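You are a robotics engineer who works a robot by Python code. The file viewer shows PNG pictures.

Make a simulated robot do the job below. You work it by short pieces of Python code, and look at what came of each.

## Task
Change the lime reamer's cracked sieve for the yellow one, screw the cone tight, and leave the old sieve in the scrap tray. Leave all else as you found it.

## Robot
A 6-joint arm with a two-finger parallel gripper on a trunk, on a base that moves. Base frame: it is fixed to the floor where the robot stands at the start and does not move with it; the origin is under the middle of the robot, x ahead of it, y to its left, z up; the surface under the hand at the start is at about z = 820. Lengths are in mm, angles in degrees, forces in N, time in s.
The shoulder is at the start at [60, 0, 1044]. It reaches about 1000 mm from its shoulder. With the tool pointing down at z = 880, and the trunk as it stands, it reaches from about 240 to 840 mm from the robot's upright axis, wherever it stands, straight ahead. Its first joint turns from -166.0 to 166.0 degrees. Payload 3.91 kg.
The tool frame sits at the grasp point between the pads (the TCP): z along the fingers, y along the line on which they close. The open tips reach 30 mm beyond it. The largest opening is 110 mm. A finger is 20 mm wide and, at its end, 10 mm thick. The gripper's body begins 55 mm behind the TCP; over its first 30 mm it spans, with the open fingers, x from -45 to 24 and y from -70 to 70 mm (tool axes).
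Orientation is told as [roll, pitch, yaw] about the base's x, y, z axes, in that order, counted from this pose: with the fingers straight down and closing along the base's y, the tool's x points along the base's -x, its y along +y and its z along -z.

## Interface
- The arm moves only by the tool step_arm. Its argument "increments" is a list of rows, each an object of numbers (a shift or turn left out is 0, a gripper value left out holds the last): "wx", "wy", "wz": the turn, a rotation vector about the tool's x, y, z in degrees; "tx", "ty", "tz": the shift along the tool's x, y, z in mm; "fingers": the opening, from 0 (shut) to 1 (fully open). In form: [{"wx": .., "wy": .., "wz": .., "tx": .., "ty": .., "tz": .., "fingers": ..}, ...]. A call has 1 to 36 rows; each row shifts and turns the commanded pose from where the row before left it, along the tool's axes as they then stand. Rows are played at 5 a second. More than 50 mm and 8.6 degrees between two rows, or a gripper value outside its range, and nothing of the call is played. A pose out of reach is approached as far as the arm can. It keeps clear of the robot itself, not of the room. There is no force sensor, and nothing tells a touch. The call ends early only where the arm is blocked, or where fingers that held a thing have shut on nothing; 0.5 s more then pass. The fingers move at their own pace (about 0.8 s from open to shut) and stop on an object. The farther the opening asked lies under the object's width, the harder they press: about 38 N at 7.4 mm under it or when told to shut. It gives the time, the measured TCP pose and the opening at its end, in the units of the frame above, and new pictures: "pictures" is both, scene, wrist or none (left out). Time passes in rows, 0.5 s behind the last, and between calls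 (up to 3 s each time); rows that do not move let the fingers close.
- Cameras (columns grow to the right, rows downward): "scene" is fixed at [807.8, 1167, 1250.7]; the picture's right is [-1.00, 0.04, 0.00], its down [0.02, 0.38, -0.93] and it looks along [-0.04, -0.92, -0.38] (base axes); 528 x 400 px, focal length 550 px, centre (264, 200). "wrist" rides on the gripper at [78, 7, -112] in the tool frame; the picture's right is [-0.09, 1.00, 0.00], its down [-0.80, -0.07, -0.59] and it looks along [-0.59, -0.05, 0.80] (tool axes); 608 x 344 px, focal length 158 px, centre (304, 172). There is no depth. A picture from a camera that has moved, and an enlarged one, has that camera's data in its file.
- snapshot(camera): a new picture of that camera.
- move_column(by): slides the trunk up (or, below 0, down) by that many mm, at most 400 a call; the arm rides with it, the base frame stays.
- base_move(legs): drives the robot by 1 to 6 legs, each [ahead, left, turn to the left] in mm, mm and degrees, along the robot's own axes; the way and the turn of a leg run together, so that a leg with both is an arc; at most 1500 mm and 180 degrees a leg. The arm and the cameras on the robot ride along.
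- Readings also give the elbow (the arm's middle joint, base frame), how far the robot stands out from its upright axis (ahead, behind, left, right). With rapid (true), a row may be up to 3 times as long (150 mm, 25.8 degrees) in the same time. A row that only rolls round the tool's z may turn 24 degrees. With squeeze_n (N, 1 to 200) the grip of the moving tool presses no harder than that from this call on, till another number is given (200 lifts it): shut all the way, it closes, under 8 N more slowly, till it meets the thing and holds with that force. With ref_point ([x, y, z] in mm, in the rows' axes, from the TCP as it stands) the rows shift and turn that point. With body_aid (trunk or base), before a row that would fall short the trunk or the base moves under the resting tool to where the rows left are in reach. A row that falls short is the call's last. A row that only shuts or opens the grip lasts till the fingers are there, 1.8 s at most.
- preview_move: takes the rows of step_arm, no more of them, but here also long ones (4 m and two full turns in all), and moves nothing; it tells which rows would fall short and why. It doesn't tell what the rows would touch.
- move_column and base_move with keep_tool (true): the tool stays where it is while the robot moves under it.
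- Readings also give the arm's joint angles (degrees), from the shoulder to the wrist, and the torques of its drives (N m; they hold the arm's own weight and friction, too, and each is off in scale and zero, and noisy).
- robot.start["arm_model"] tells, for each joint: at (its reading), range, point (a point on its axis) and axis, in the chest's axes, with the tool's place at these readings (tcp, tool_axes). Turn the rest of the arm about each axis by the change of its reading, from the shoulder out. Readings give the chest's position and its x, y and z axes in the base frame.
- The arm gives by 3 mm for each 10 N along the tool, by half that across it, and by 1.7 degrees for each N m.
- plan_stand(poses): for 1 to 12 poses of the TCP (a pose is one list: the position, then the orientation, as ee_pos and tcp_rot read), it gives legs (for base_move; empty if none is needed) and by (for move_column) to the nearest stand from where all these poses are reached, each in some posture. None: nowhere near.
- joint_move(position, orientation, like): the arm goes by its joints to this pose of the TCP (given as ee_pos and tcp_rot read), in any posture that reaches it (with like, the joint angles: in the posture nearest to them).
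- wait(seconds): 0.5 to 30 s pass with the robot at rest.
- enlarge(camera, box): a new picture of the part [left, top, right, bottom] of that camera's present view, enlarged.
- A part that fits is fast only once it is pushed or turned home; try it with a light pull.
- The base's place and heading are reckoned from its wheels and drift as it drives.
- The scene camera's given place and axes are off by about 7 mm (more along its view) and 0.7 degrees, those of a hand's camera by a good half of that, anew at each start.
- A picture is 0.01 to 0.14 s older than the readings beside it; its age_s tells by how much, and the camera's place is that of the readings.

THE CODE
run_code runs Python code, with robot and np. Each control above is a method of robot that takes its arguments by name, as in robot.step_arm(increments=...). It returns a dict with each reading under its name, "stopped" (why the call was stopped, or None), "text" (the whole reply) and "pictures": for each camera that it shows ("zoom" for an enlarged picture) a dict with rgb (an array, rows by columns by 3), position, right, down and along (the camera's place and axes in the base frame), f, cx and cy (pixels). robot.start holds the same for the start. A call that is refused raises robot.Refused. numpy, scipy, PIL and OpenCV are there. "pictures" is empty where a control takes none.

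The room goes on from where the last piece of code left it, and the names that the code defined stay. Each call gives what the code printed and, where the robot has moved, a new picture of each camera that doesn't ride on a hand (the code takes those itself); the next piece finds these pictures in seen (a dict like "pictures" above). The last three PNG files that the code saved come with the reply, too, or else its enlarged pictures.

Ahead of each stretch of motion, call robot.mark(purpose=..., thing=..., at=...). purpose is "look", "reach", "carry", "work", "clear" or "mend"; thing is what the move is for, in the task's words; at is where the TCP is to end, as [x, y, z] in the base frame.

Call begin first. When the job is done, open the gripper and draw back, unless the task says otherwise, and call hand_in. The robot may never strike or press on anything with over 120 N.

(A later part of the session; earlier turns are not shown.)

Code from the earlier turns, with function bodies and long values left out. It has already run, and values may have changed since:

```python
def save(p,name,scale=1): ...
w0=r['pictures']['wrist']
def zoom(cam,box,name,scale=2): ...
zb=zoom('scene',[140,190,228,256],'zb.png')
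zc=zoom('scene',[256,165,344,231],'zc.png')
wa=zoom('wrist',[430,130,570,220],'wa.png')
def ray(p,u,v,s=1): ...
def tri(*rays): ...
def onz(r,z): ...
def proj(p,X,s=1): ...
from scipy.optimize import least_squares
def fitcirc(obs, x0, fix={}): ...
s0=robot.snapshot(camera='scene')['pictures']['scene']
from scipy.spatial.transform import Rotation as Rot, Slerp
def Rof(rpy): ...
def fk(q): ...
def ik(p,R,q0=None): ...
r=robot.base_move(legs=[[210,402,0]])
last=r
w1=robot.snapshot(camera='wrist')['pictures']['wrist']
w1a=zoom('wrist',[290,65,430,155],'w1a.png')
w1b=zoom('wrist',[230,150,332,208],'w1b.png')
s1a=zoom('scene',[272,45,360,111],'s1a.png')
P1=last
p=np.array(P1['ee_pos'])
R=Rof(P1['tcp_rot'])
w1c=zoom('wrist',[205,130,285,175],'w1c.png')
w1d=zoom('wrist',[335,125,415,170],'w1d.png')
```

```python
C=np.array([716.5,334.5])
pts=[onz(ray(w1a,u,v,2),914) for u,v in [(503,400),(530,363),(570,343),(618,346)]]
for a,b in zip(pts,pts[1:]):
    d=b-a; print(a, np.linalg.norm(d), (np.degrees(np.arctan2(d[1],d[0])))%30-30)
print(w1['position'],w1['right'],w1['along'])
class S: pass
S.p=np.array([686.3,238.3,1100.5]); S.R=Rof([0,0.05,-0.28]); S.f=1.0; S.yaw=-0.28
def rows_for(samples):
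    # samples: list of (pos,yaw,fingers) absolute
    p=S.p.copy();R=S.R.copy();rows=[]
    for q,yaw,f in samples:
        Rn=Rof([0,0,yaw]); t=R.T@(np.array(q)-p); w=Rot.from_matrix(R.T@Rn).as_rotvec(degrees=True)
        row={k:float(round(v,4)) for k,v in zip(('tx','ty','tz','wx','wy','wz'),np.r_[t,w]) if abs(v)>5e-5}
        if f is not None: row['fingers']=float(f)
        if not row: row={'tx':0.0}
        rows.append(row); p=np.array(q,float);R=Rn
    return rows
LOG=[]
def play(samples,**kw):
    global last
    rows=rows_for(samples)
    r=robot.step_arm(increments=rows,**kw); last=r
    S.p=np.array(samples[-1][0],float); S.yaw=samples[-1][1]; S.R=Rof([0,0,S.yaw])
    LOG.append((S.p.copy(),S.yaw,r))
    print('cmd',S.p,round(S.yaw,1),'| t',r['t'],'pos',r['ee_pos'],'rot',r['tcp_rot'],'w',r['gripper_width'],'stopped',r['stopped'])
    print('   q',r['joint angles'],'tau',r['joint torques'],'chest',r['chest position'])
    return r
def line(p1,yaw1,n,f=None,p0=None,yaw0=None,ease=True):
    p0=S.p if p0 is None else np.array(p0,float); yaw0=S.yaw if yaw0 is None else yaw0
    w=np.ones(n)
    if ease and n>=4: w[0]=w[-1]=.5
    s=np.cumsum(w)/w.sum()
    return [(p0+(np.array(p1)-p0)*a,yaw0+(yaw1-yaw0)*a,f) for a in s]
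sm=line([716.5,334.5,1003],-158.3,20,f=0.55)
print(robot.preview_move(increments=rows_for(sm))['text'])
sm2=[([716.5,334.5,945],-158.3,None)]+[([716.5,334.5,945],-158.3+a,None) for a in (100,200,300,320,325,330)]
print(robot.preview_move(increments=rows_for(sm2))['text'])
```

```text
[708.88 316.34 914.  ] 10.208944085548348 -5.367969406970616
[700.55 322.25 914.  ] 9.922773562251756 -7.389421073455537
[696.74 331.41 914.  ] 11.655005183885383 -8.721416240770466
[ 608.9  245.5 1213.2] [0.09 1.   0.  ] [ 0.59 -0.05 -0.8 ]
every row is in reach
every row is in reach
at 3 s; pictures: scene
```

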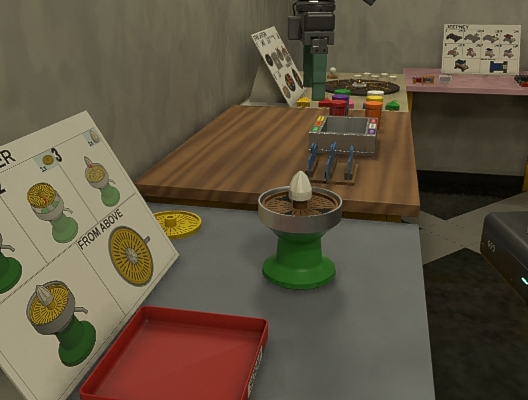

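```python
robot.mark(purpose='reach',thing='cone',at=[716.5,334.5,946])
r=play(line([716.5,334.5,1005],-157.5,20,f=0.55),pictures='wrist'); P2=r
w2=r['pictures']['wrist']; save(w2,'w2.png',2)
w2a=zoom('wrist',[219,60,389,156],'w2a.png')
s2a=zoom('scene',[256,145,344,211],'s2a.png')
```

```text
cmd [ 716.5  334.5 1005. ] -157.5 | t 8.0 pos [716.9, 335.4, 1004.9] rot [-0.3, 0.1, -157.2] w 59.8 stopped None
   q [0.1, 29.3, 0.0, 92.5, 0.3, 58.3, 156.7] tau [0.32, -14.54, 0.16, -6.9, -0.86, 0.09, -0.04] chest [210.5, 402.4, 1043.0]
at 8 s; pictures: scene, w2.png, w2a.png, s2a.png
```

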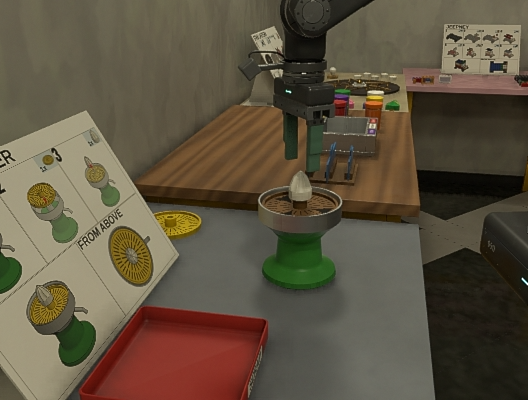

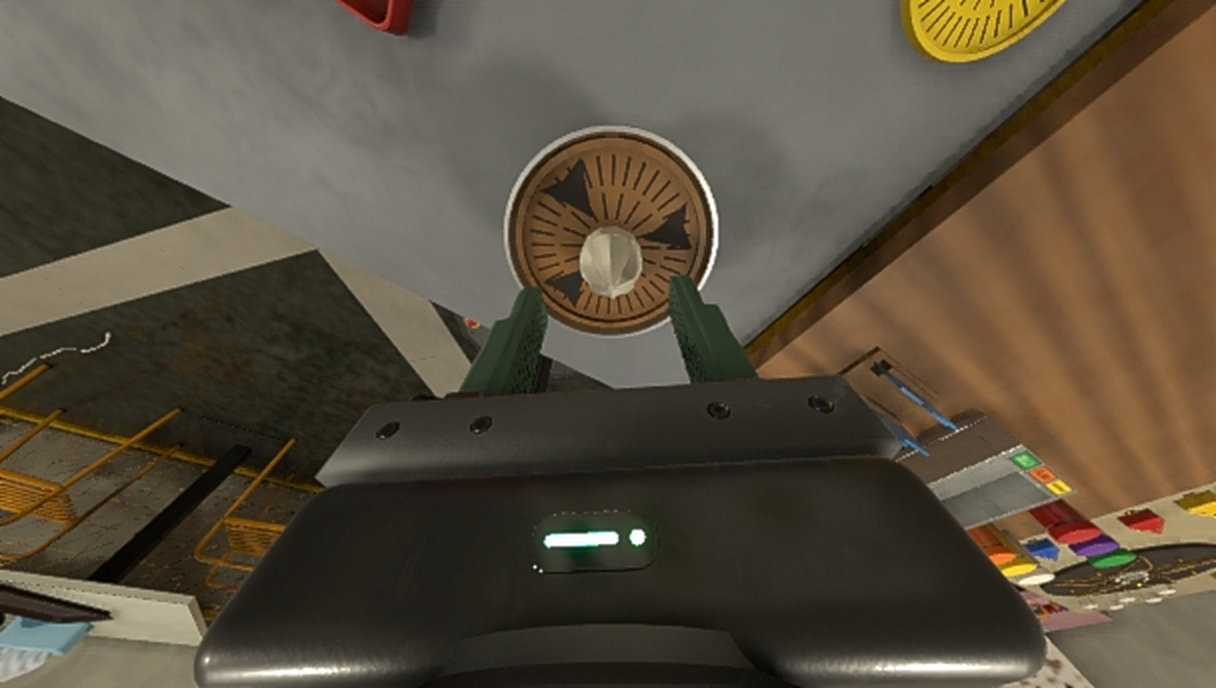

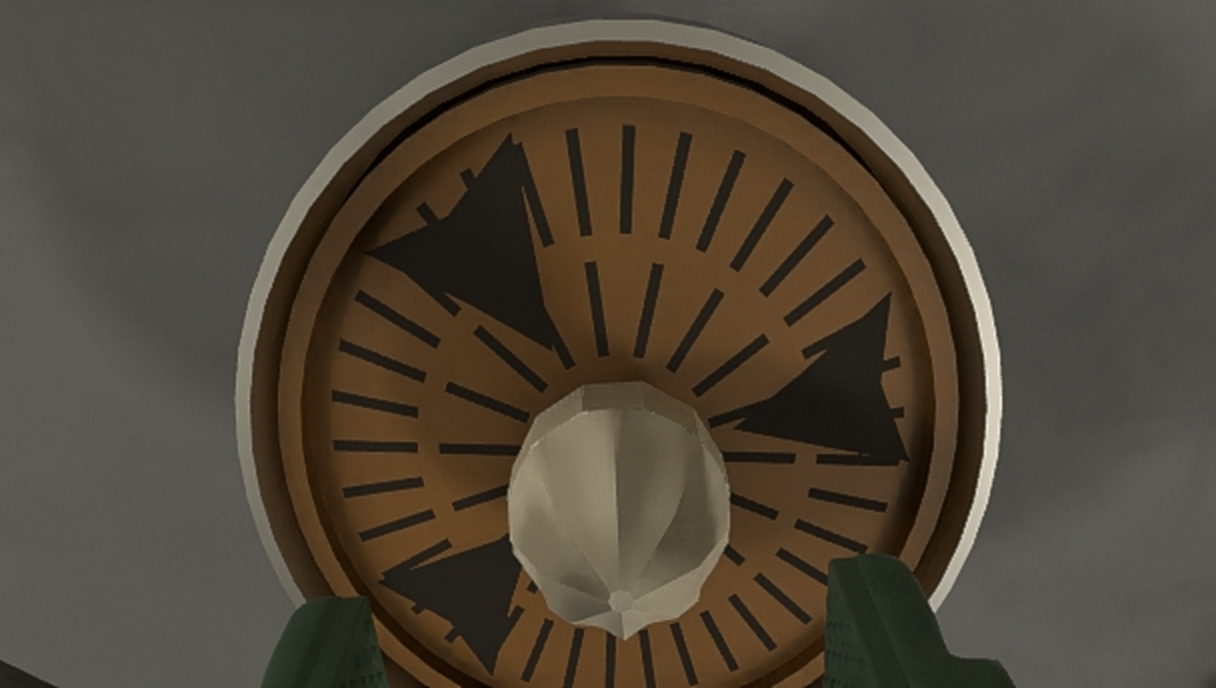

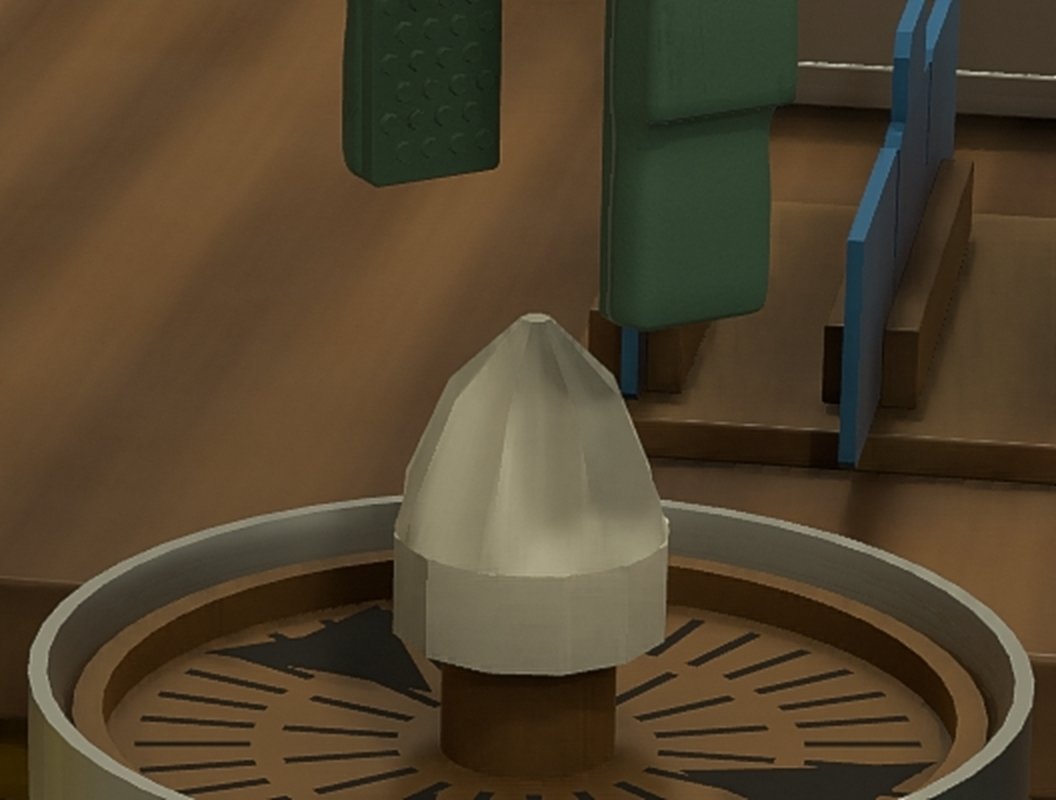

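```python
P0=robot.start
# nominal mount
def camR(p): return np.stack([p['right'],p['down'],p['along']],1)
for P,w in ((P0,w0),(P1,w1),(P2,w2)):
    R=Rof(P['tcp_rot']); print(R.T@(w['position']-P['ee_pos']), Rot.from_matrix(R.T@camR(w)).as_rotvec(degrees=True))
Mt=np.mean([Rof(P['tcp_rot']).T@(w['position']-P['ee_pos']) for P,w in ((P0,w0),(P1,w1),(P2,w2))],0)
MR=Rot.from_matrix([Rof(P['tcp_rot']).T@camR(w) for P,w in ((P0,w0),(P1,w1),(P2,w2))]).mean().as_matrix()
POSES={0:(np.array(P0['ee_pos']),Rof([0,0,0]),110),1:(np.array([686.3,238.2,1100.8]),Rof([0,0.05,-.3]),110),2:(np.array([716.7,335.0,1005]),Rof([-.15,.05,-157.3]),60.2)}
OBS=[] # (point, pic, pose id or None for scene, u, v)
def ob(name,*l):
    for pic,k,u,v in l: OBS.append((name,pic,k,u,v))
ob('tip',(zc,None,535,77),(wa,0,808,550),(w1a,1,630,492),(w2a,2,620,600))
ob('c2a',(zc,None,210,412),(wa,0,424,506),(w1a,1,408,564),(w2a,2,890,291))
ob('c2b',(zc,None,377,366),(w1a,1,345,478),(w2a,2,909,462))
ob('c2c',(zc,None,432,452),(wa,0,522,446),(w1a,1,481,452),(w2a,2,733,427))
ob('c1a',(zc,None,935,523),(wa,0,752,284),(w1a,1,626,149),(w2a,2,493,677))
ob('c1b',(wa,0,807,312),(w1a,1,740,209),(w2a,2,378,580))
ob('c3a',(w1a,1,751,460),(w2a,2,365,251))
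ob('yel',(zb,None,362,328),(w1b,1,582,407))
ob('sheet',(zb,None,470,783),(w1b,1,1048,256))
FOBS=[] # (pic, camera pose id or None, tool pose id, sx, sy, u, v)
FOBS+=[(w1c,1,1,1,-1,607,232),(w1c,1,1,-1,-1,693,487),(w1d,1,1,1,1,404,167),(w1d,1,1,-1,1,365,440),(w2a,2,2,1,-1,368,595),(w2a,2,2,1,1,829,559)]
FOBS+=[(s2a,None,2,1,1,375,188),(s2a,None,2,-1,1,500,169),(s1a,None,1,-1,-1,385,515)]
def pj(pic,o,Rc,X):
    d=Rc.T@(X-o); return np.array([pic['cx']+pic['f']*d[0]/d[2],pic['cy']+pic['f']*d[1]/d[2]])*2
def rv(v): return Rot.from_rotvec(v,degrees=True).as_matrix()
def bundle():
    names=sorted({o[0] for o in OBS}); ks=sorted(POSES)
    X0=[tri(*[ray(o[1],o[3],o[4],2) for o in OBS if o[0]==n])[0] for n in names]
    def unpack(x):
        sc=x[:6];m=x[6:12];fg=x[12:15];pp=x[15:15+6*len(ks)].reshape(-1,6);X=x[15+6*len(ks):].reshape(-1,3)
        T={k:(POSES[k][0]+pp[i,:3],rv(pp[i,3:])@POSES[k][1]) for i,k in enumerate(ks)}
        cams={k:(T[k][0]+T[k][1]@(Mt+m[:3]),T[k][1]@rv(m[3:])@MR) for k in ks}
        cams[None]=(s0['position']+sc[:3],rv(sc[3:])@camR(s0))
        return sc,m,fg,pp,dict(zip(names,X)),T,cams
    def res(x):
        sc,m,fg,pp,X,T,cams=unpack(x); o=[]
        for n,pic,k,u,v in OBS: o+=list((pj(pic,*cams[k],X[n])-[u,v])/2)
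        for pic,k,kt,sx,sy,u,v in FOBS:
            Xf=T[kt][0]+T[kt][1]@np.array([sx*(10+fg[0]),sy*(POSES[kt][2]/2+fg[1]),30+fg[2]])
            o+=list((pj(pic,*cams[k],Xf)-[u,v])/3)
        o+=list(sc/[6,8,6,.6,.6,.6])+list(m/[4,4,4,.4,.4,.4])+list(fg/[.7,.7,.7])
        for i,k in enumerate(ks): o+=list(pp[i]/([4,4,1,.15,.15,.4] if k==0 else [.5,.5,.5,.12,.12,.12]))
        return np.array(o)
    s=least_squares(res,np.r_[np.zeros(15+6*len(ks)),np.ravel(X0)])
    sc,m,fg,pp,X,T,cams=unpack(s.x)
    sd=np.sqrt(np.diag(np.linalg.inv(s.jac.T@s.jac)))
    print('cost',s.cost,'max',np.abs(s.fun).max(),'\nscene',sc,'\nmount',m,'\nfinger',fg,'\n',pp)
    for i,n in enumerate(names): print(n,X[n],sd[15+6*len(ks)+3*i:][:3])
    S.sc=sc;S.m=m;S.X=X;S.T=T;S.cams=cams
bundle()
```

```text
[  77.4     6.   -111.92] [-27.42 -30.16  91.5 ]
[  77.53    7.4  -111.36] [-27.69 -30.09  91.47]
[  77.75    6.4  -114.2 ] [-27.76 -30.22  91.39]
cost 12.097609134196114 max 1.2891346266243242 
scene [ 7.73  2.7  -1.11 -0.56 -0.36 -0.47] 
mount [-2.49 -0.04  4.65 -0.23 -0.32 -0.2 ] 
finger [-0.31  0.58 -0.16] 
 [[-0.07 -0.62  0.5   0.1  -0.05  0.06]
 [ 0.34  0.   -0.2  -0.02 -0.03  0.02]
 [-0.39 -0.    0.09  0.03  0.    0.  ]]
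c1a [662.38 342.86 901.54] [0.54 0.55 1.02]
c1b [677.09 370.83 900.84] [0.56 0.63 1.13]
c2a [758.92 296.27 901.81] [0.52 0.53 1.04]
c2b [733.09 279.07 901.62] [0.5  0.56 1.06]
c2c [728.81 313.65 901.94] [0.5  0.52 1.02]
c3a [737.53 384.54 902.12] [0.57 0.67 1.45]
sheet [929.91 266.06 784.24] [1.21 1.1  1.72]
tip [717.29 332.58 963.46] [0.46 0.49 0.9 ]
yel [959.88 129.18 801.13] [1.48 1.5  1.91]
at 8 s; pictures: none, as the robot has not moved
```

```python
r=play(line([717.5,332.3,950.5],-157.5,4,f=0.55)); P3=r
w3a=zoom('wrist',[239,115,369,189],'w3a.png')
s3a=zoom('scene',[256,155,344,221],'s3a.png')
```

```text
cmd [717.5 332.3 950.5] -157.5 | t 9.2 pos [716.6, 333.2, 950.5] rot [-0.3, 0.1, -157.2] w 59.8 stopped None
   q [0.4, 34.7, 0.0, 95.2, 0.3, 50.2, 156.3] tau [-0.18, -16.73, 0.22, -5.51, -0.87, -0.19, 0.13] chest [210.8, 402.4, 1043.0]
at 9 s; pictures: scene, w3a.png, s3a.png
```

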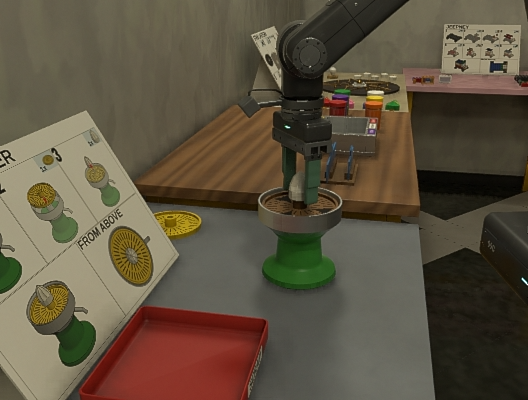

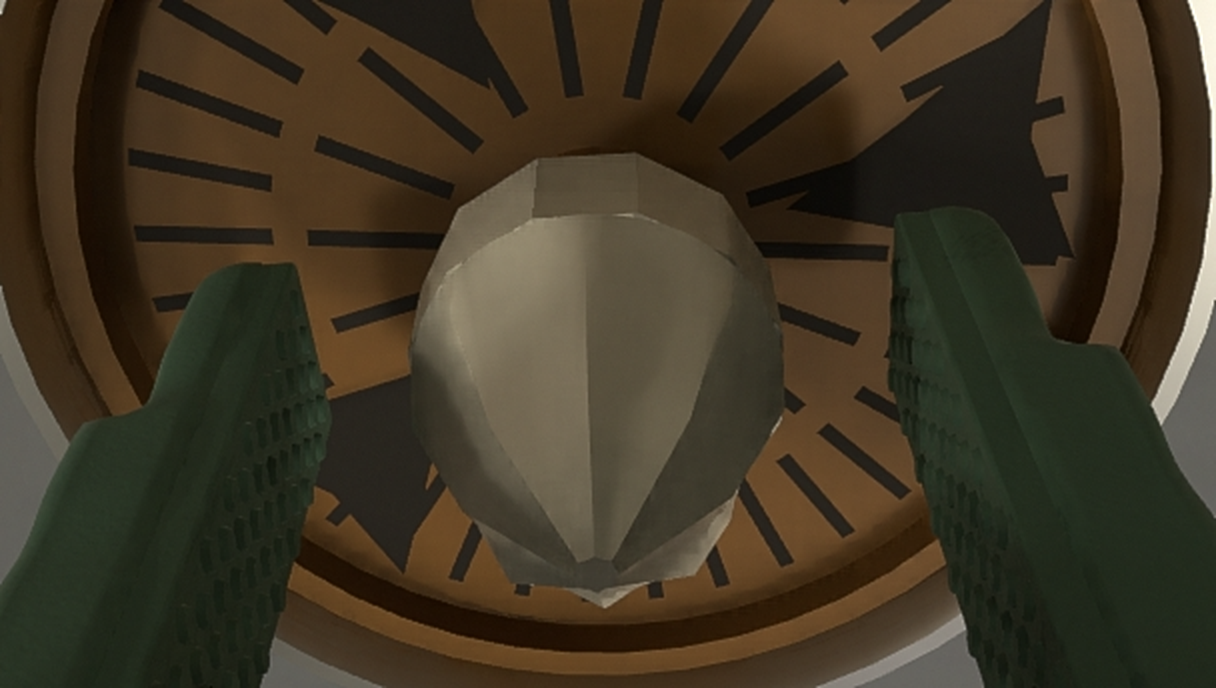

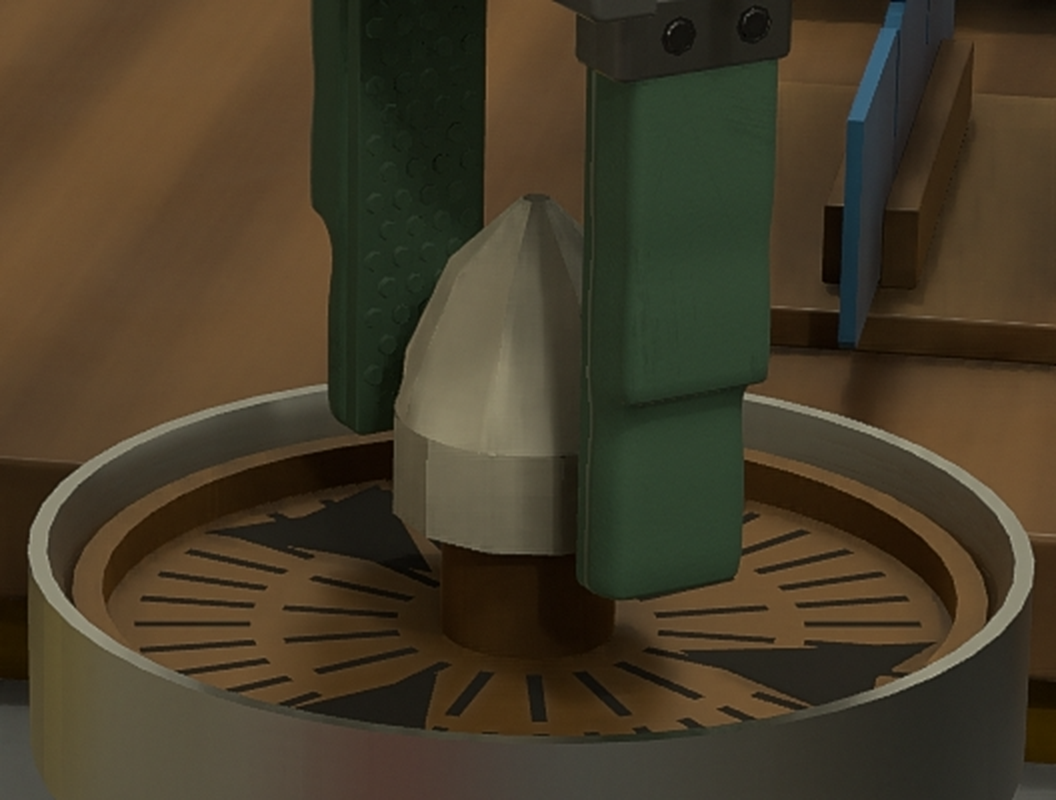

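```python
POSES[3]=(np.array([717.0,332.9,950.5]),Rof([-.15,.05,-157.3]),60.2)
ob('tip',(w3a,3,599,577)); ob('c2b',(w3a,3,1075,257)); ob('c2c',(w3a,3,786,208)); ob('c1a',(w3a,3,405,575))
FOBS+=[(w3a,3,3,1,-1,295,262),(w3a,3,3,1,1,895,213),(s3a,None,3,1,1,360,436)]
bundle()
print('tip in tool',S.T[3][1].T@(S.X['tip']-S.T[3][0]),S.T[3][0])
def cray(pic,k,u,v):
    o,Rc=S.cams[k]; d=Rc@np.array([(u/2-pic['cx'])/pic['f'],(v/2-pic['cy'])/pic['f'],1]); return o,d/np.linalg.norm(d)
def tray_(pic,u,v): # wrist ray in tool frame
    d=rv(S.m[3:])@MR@np.array([(u/2-pic['cx'])/pic['f'],(v/2-pic['cy'])/pic['f'],1]); return Mt+S.m[:3],d/np.linalg.norm(d)
def cal(pic,k=None):
    q=dict(pic); o,Rc=S.cams[k]; q.update(position=o,right=Rc[:,0],down=Rc[:,1],along=Rc[:,2]); return q
def calt(pic):
    q=dict(pic); Rc=rv(S.m[3:])@MR; q.update(position=Mt+S.m[:3],right=Rc[:,0],down=Rc[:,1],along=Rc[:,2]); return q
print([onz(tray_(w3a,u,v),31.7) for u,v in [(458,208),(538,157),(637,153),(724,195)]])
```

```text
cost 13.599838373496597 max 1.3833868765985182 
scene [ 7.07  2.51 -0.94 -0.55 -0.34 -0.44] 
mount [-2.41 -0.1   4.45 -0.25 -0.3  -0.21] 
finger [-0.31  0.66 -0.15] 
 [[-0.09 -0.5   0.44  0.09 -0.04  0.06]
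 [ 0.23  0.06 -0.2  -0.   -0.01  0.02]
 [-0.69  0.13  0.16  0.05  0.03 -0.01]
 [ 0.41 -0.19 -0.06 -0.02 -0.02  0.02]]
c1a [662.11 343.09 901.68] [0.44 0.41 0.89]
c1b [676.79 371.03 900.99] [0.49 0.52 1.03]
c2a [758.64 296.44 901.91] [0.43 0.46 0.91]
c2b [732.81 279.23 901.72] [0.4  0.45 0.93]
c2c [728.43 313.89 902.11] [0.39 0.39 0.9 ]
c3a [737.26 384.76 902.21] [0.49 0.55 1.35]
sheet [929.53 266.32 784.28] [1.02 1.01 1.47]
tip [717.02 332.7  963.58] [0.37 0.38 0.82]
yel [959.58 129.41 801.07] [1.29 1.37 1.67]
tip in tool [ -0.36  -0.17 -13.14] [717.41 332.71 950.44]
[array([ 13.29, -13.42,  31.7 ]), array([18.02, -4.66, 31.7 ]), array([17.59,  5.24, 31.7 ]), array([12.37, 13.74, 31.7 ])]
at 9 s; pictures: none, as the robot has not moved
```

```python
CX,CY=717.2,332.3
r=play([([CX,CY,950.5],-160,0.55),([CX,CY,950.5],-160,0.0)])
w4a=zoom('wrist',[239,115,369,189],'w4a.png')
robot.mark(purpose='work',thing='cone (unscrew)',at=[CX,CY,950.5])
r=play(line([CX,CY,950.5],-100,4,f=0.0)); P5=r
w5a=zoom('wrist',[239,115,369,189],'w5a.png')
s5a=zoom('scene',[256,155,344,221],'s5a.png')
```

```text
cmd [717.2 332.3 950.5] -160 | t 10.1 pos [717.1, 331.8, 950.9] rot [0.1, -0.2, -159.7] w 35.9 stopped None
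   q [0.2, 34.6, 0.0, 95.4, -0.2, 50.2, 159.5] tau [0.48, -16.12, 0.59, -4.89, -0.69, 0.06, -0.1] chest [210.6, 402.5, 1043.0]
cmd [717.2 332.3 950.5] -100.0 | t 11.3 pos [717.5, 331.4, 951.1] rot [0.1, -0.4, -99.7] w 35.9 stopped None
   q [0.1, 34.5, 0.0, 95.5, -0.4, 49.9, 99.6] tau [-1.26, -15.66, 0.15, -5.32, -0.03, -0.04, 0.1] chest [210.6, 402.0, 1043.0]
at 11 s; pictures: scene, w4a.png, w5a.png, s5a.png
```

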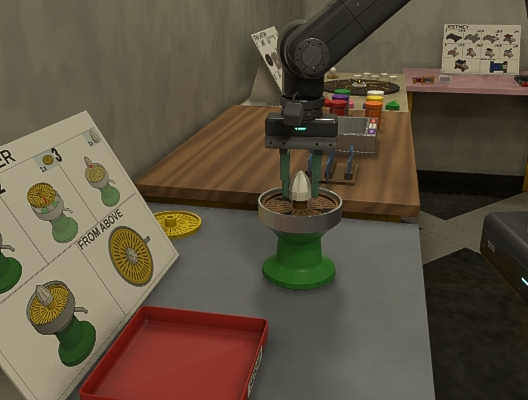

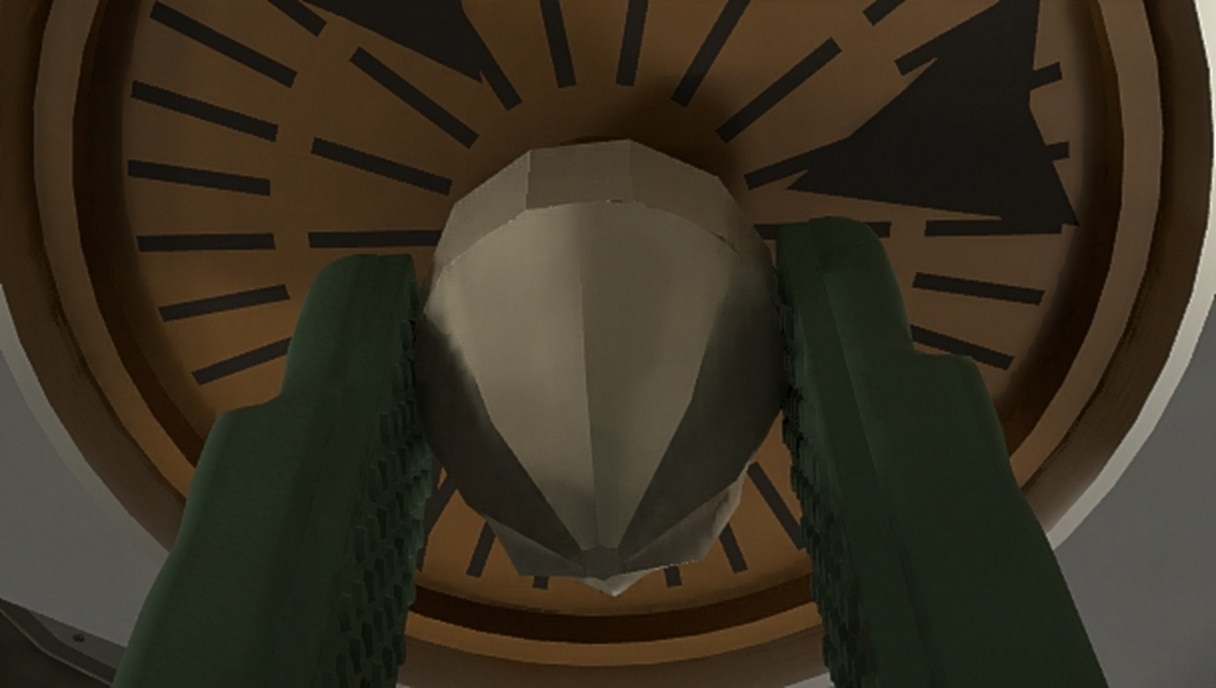

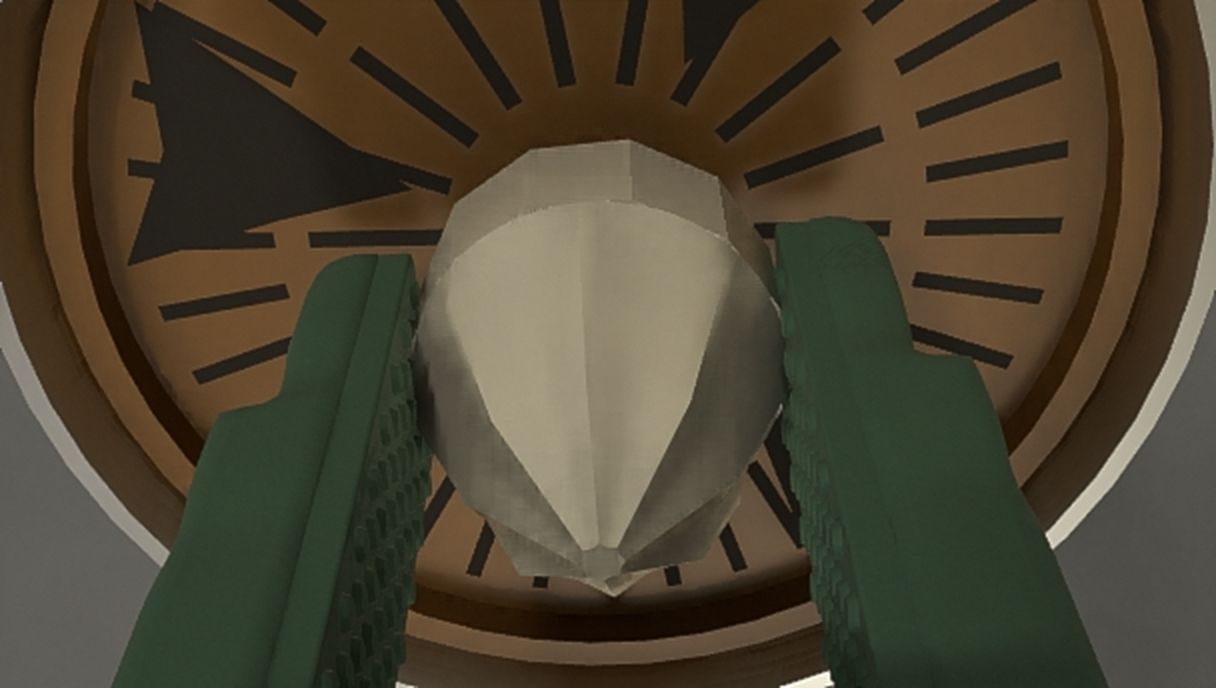

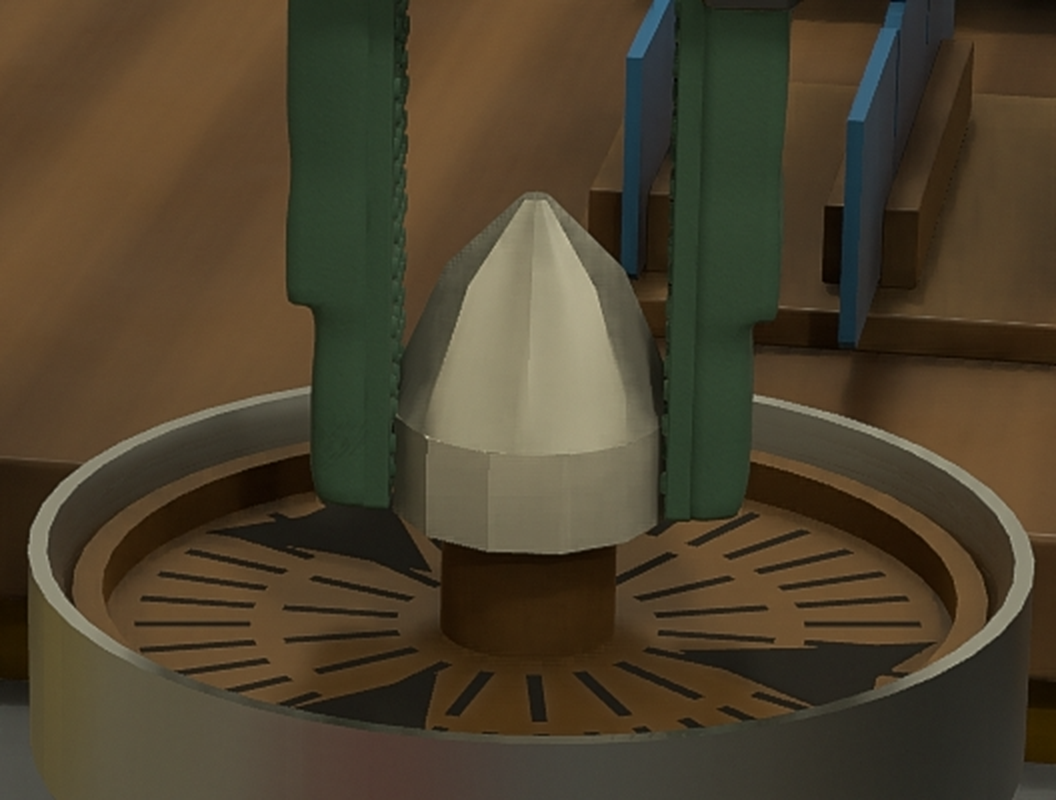

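```python
def twist(yaw1,z1,f=0.0,step=24):
    n=int(np.ceil(abs(yaw1-S.yaw)/step))+1
    return line([CX,CY,z1],yaw1,n,f=f)
r=play(twist(168,953.5),rapid=True); P6=r
w6a=zoom('wrist',[239,115,369,189],'w6a.png')
s6a=zoom('scene',[256,155,344,221],'s6a.png')
```

```text
cmd [717.2 332.3 953.5] 168.0 | t 14.2 pos [716.3, 334.0, 953.1] rot [0.2, -0.2, 168.0] w 35.9 stopped None
   q [0.2, 34.5, 0.0, 95.3, 0.0, 50.5, -168.5] tau [-0.07, -18.2, 0.81, -7.27, -1.05, -0.9, 0.07] chest [210.5, 402.4, 1042.9]
at 14 s; pictures: scene, w6a.png, s6a.png
```

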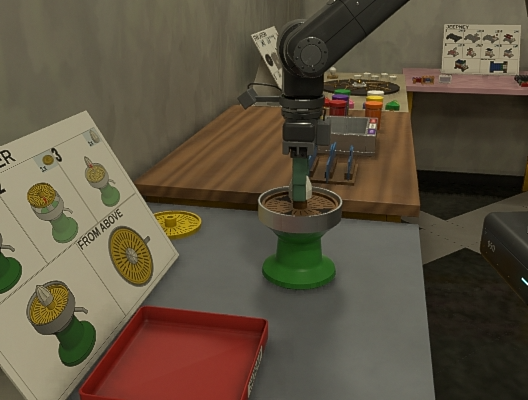

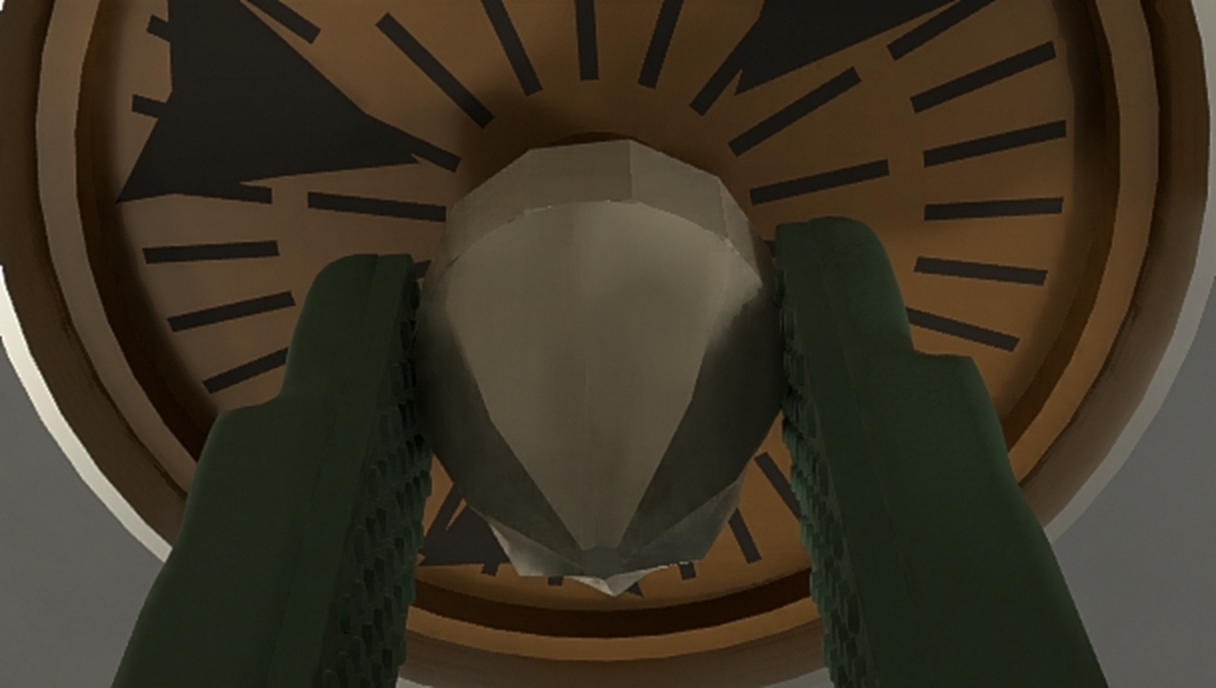

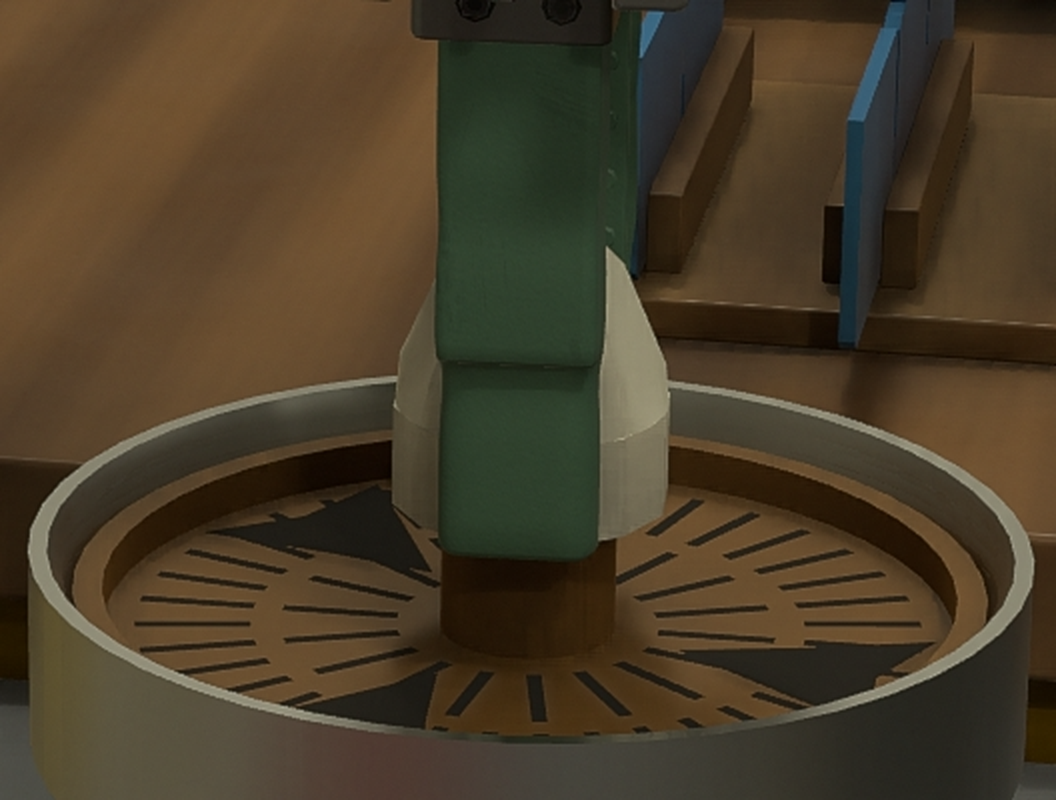

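```python
def regrip(yaw1,z1,fo=0.45):
    sm=[(S.p.copy(),S.yaw,fo)]+twist(yaw1,z1,f=fo)+[([CX,CY,z1],yaw1,fo),([CX,CY,z1],yaw1,0.0)]
    return sm
r=play(regrip(-162,952.3),rapid=True)
w7a=zoom('wrist',[239,115,369,189],'w7a.png')
r=play(twist(168,955.5),rapid=True)
w8a=zoom('wrist',[239,115,369,189],'w8a.png')
s8a=zoom('scene',[256,155,344,221],'s8a.png')
```

```text
cmd [717.2 332.3 952.3] -162 | t 18.7 pos [717.4, 332.7, 953.0] rot [-0.2, 0.0, -162.1] w 35.9 stopped None
   q [0.3, 34.5, 0.0, 95.2, 0.2, 50.3, 161.3] tau [0.57, -15.27, 0.77, -5.4, -0.7, 0.06, 0.15] chest [210.6, 402.4, 1043.0]
cmd [717.2 332.3 955.5] 168.0 | t 22.1 pos [717.3, 332.1, 952.7] rot [-0.2, 0.1, 168.0] w 35.9 stopped None
   q [0.4, 34.3, 0.0, 95.2, 0.2, 50.3, -168.8] tau [0.29, -18.0, 0.46, -6.41, -1.06, 0.03, 0.04] chest [211.0, 402.5, 1042.9]
at 22 s; pictures: scene, w7a.png, w8a.png, s8a.png
```

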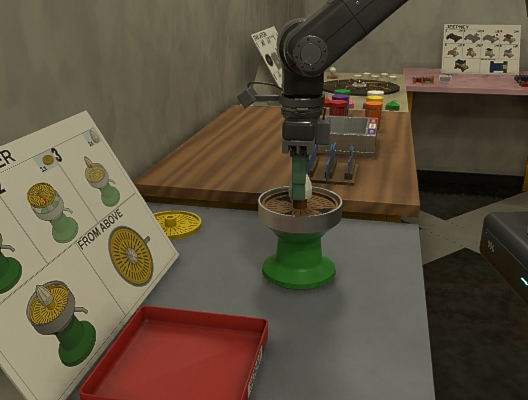

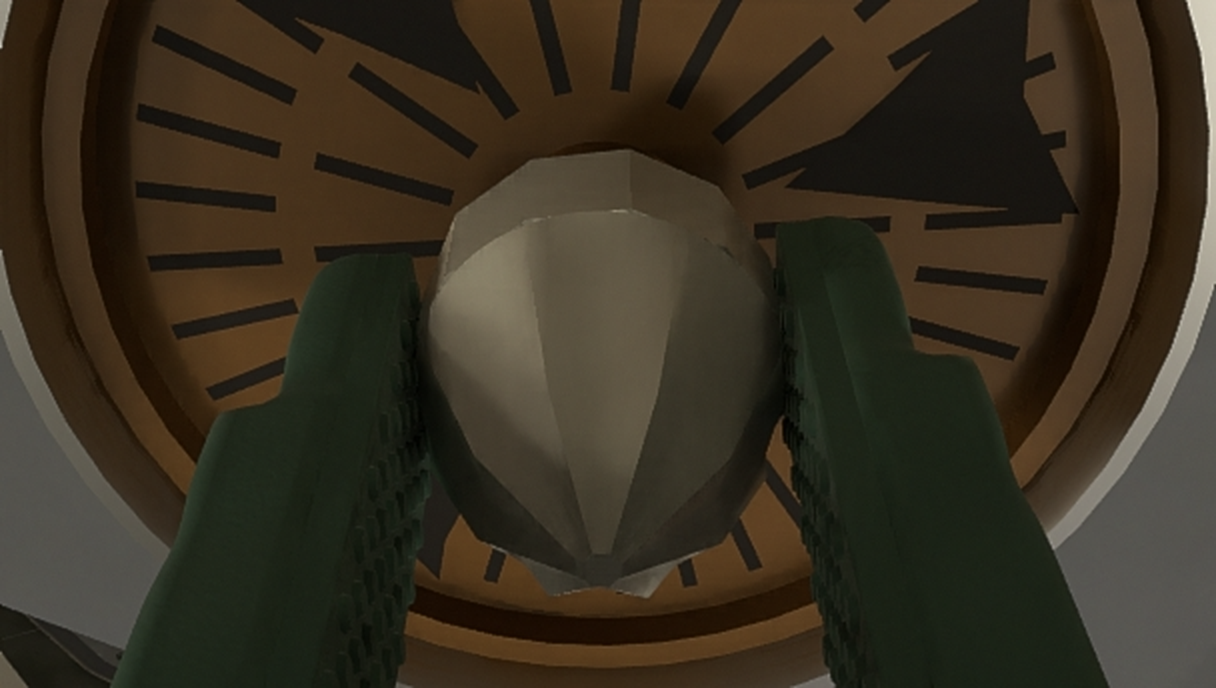

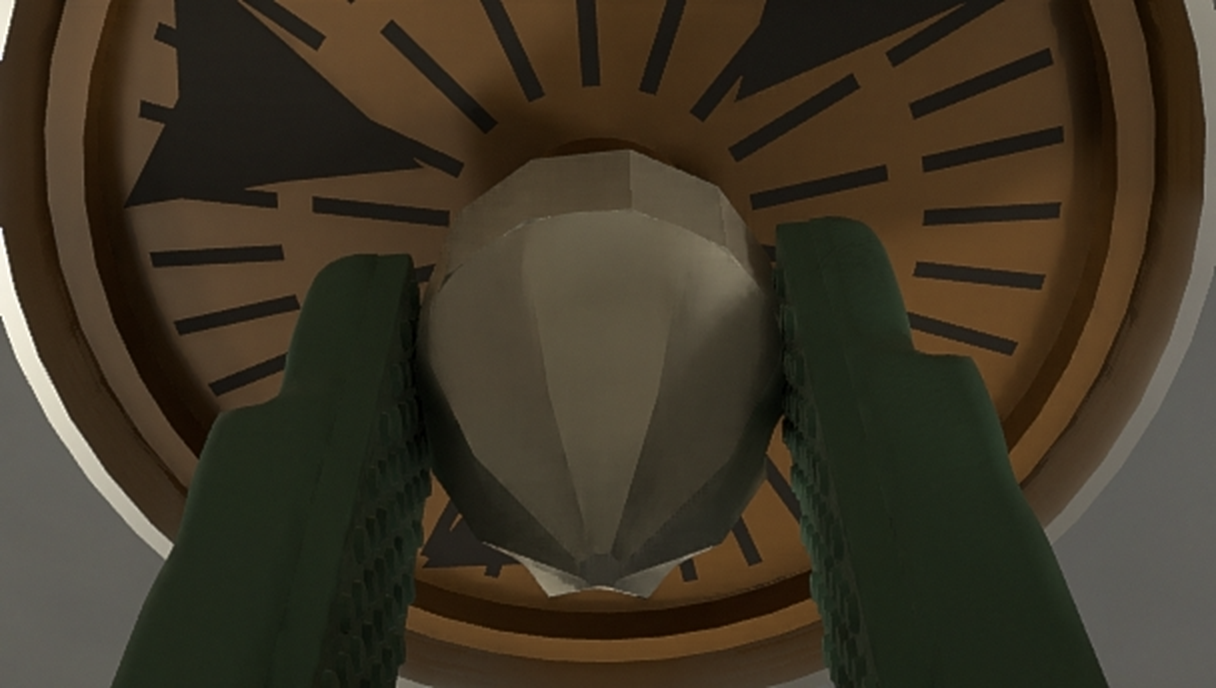

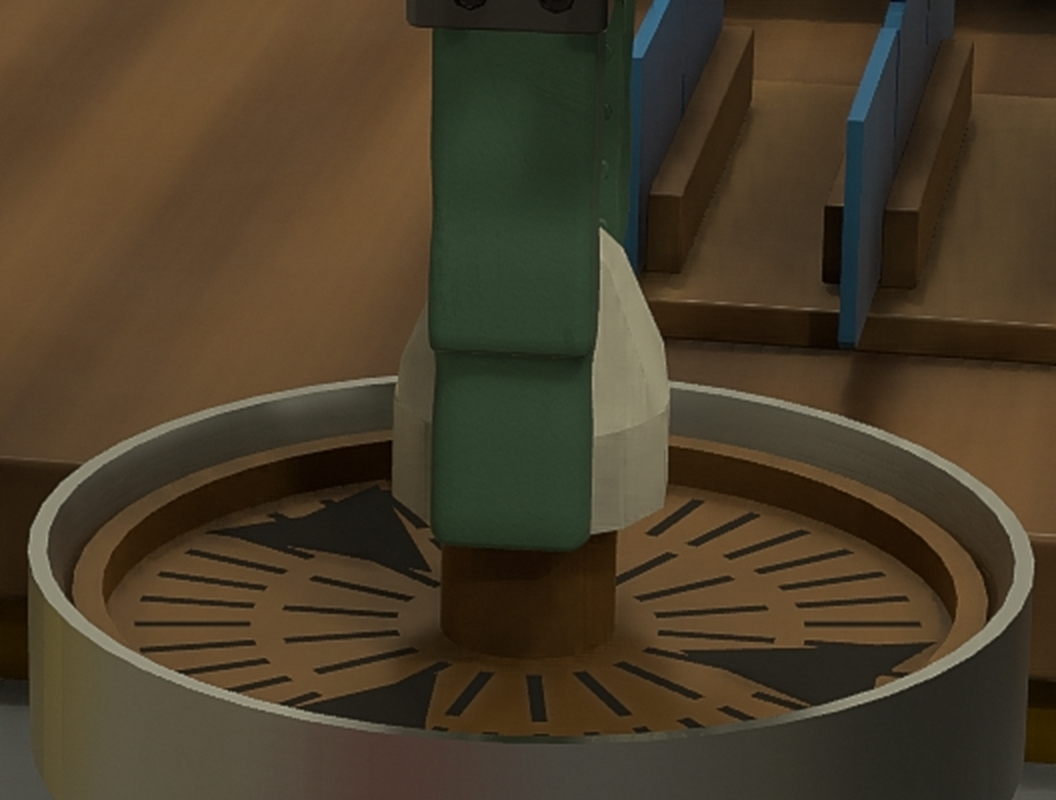

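```python
def edge_row(pic,c0,c1,r0,r1):
    g=pic['rgb'][r0:r1,c0:c1,2].astype(float).mean(1); d=-np.diff(g); i=int(np.argmax(d)); lo=max(i-2,0); w=np.clip(d[lo:i+3],0,None)
    return r0+1+(np.arange(lo,lo+len(w))*w).sum()/w.sum()
print('start',edge_row(zc,302,306,190,230)+60)
for n,p in (('60',s5a),('328',s6a),('658',s8a)): print(n,edge_row(p,302,306,250,290))
print(proj(cal(s8a),[[717,332.7,920],[717,332.7,921]]))
```

```text
start 273.7602179836512
60 273.15743440233234
328 270.0795107033639
658 265.9670658682635
[[264.71 249.91]
 [264.78 246.51]]
at 22 s; pictures: none, as the robot has not moved
```

```python
r=play(regrip(-162,952.8)+line([CX,CY,955.8],168,15,f=0.0,p0=[CX,CY,952.8],yaw0=-162),rapid=True)
w9a=zoom('wrist',[239,115,369,189],'w9a.png')
s9a=zoom('scene',[256,155,344,221],'s9a.png')
print((273.76-edge_row(s9a,302,306,235,290))/3.4)
```

```text
cmd [717.2 332.3 955.8] 168.0 | t 29.9 pos [717.4, 332.1, 952.5] rot [0.1, 0.0, 168.0] w 35.9 stopped None
   q [0.3, 34.4, 0.0, 95.2, 0.0, 50.3, -168.5] tau [0.49, -17.46, 0.33, -7.0, -0.99, -0.09, -0.04] chest [210.9, 402.4, 1042.9]
3.4501218238774727
at 30 s; pictures: scene, w9a.png, s9a.png
```

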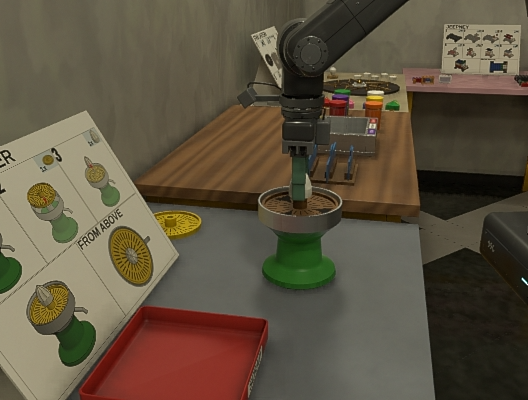

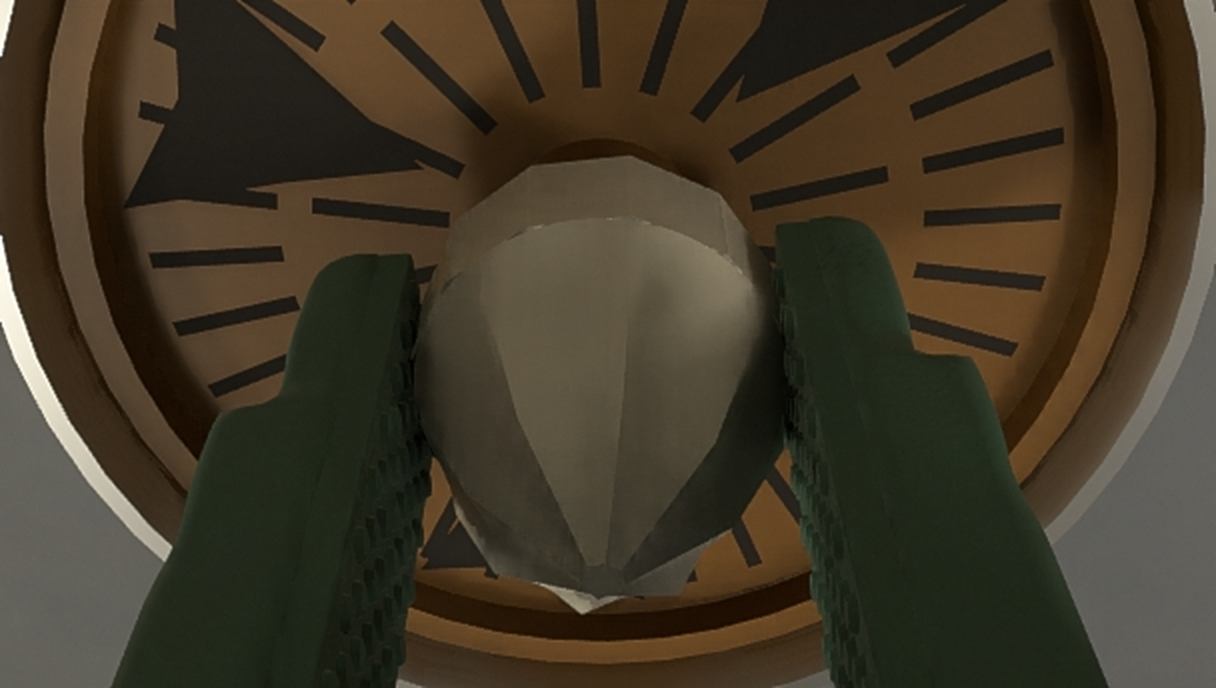

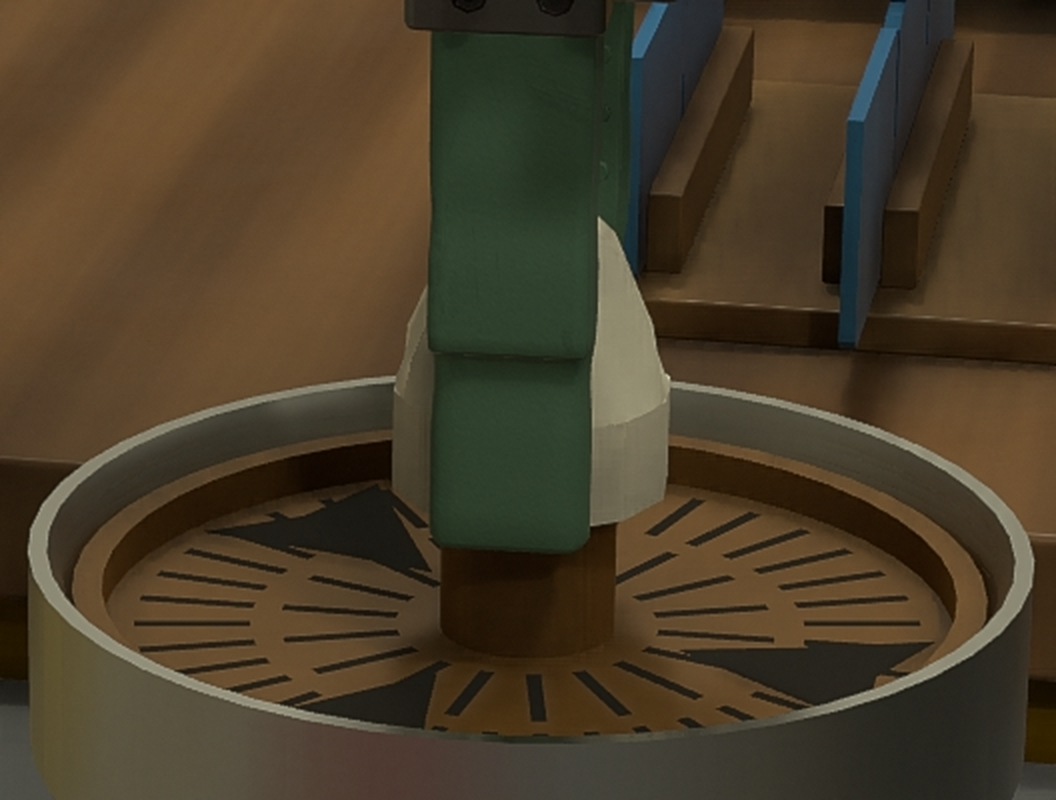

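```python
r=play(regrip(-162,955.8)+line([CX,CY,958.6],168,15,f=0.0,p0=[CX,CY,955.8],yaw0=-162),rapid=True)
w10a=zoom('wrist',[239,115,369,189],'w10a.png')
s10a=zoom('scene',[256,155,344,221],'s10a.png')
print((273.76-edge_row(s10a,302,306,235,290))/3.4)
```

```text
cmd [717.2 332.3 958.6] 168.0 | t 37.8 pos [716.8, 334.3, 957.3] rot [0.1, -0.1, 168.0] w 35.9 stopped None
   q [0.3, 34.1, 0.0, 95.1, 0.1, 50.9, -168.6] tau [0.16, -17.18, 0.61, -6.69, -1.01, -0.12, 0.02] chest [210.9, 402.4, 1042.9]
4.59327731092436
at 38 s; pictures: scene, w10a.png, s10a.png
```

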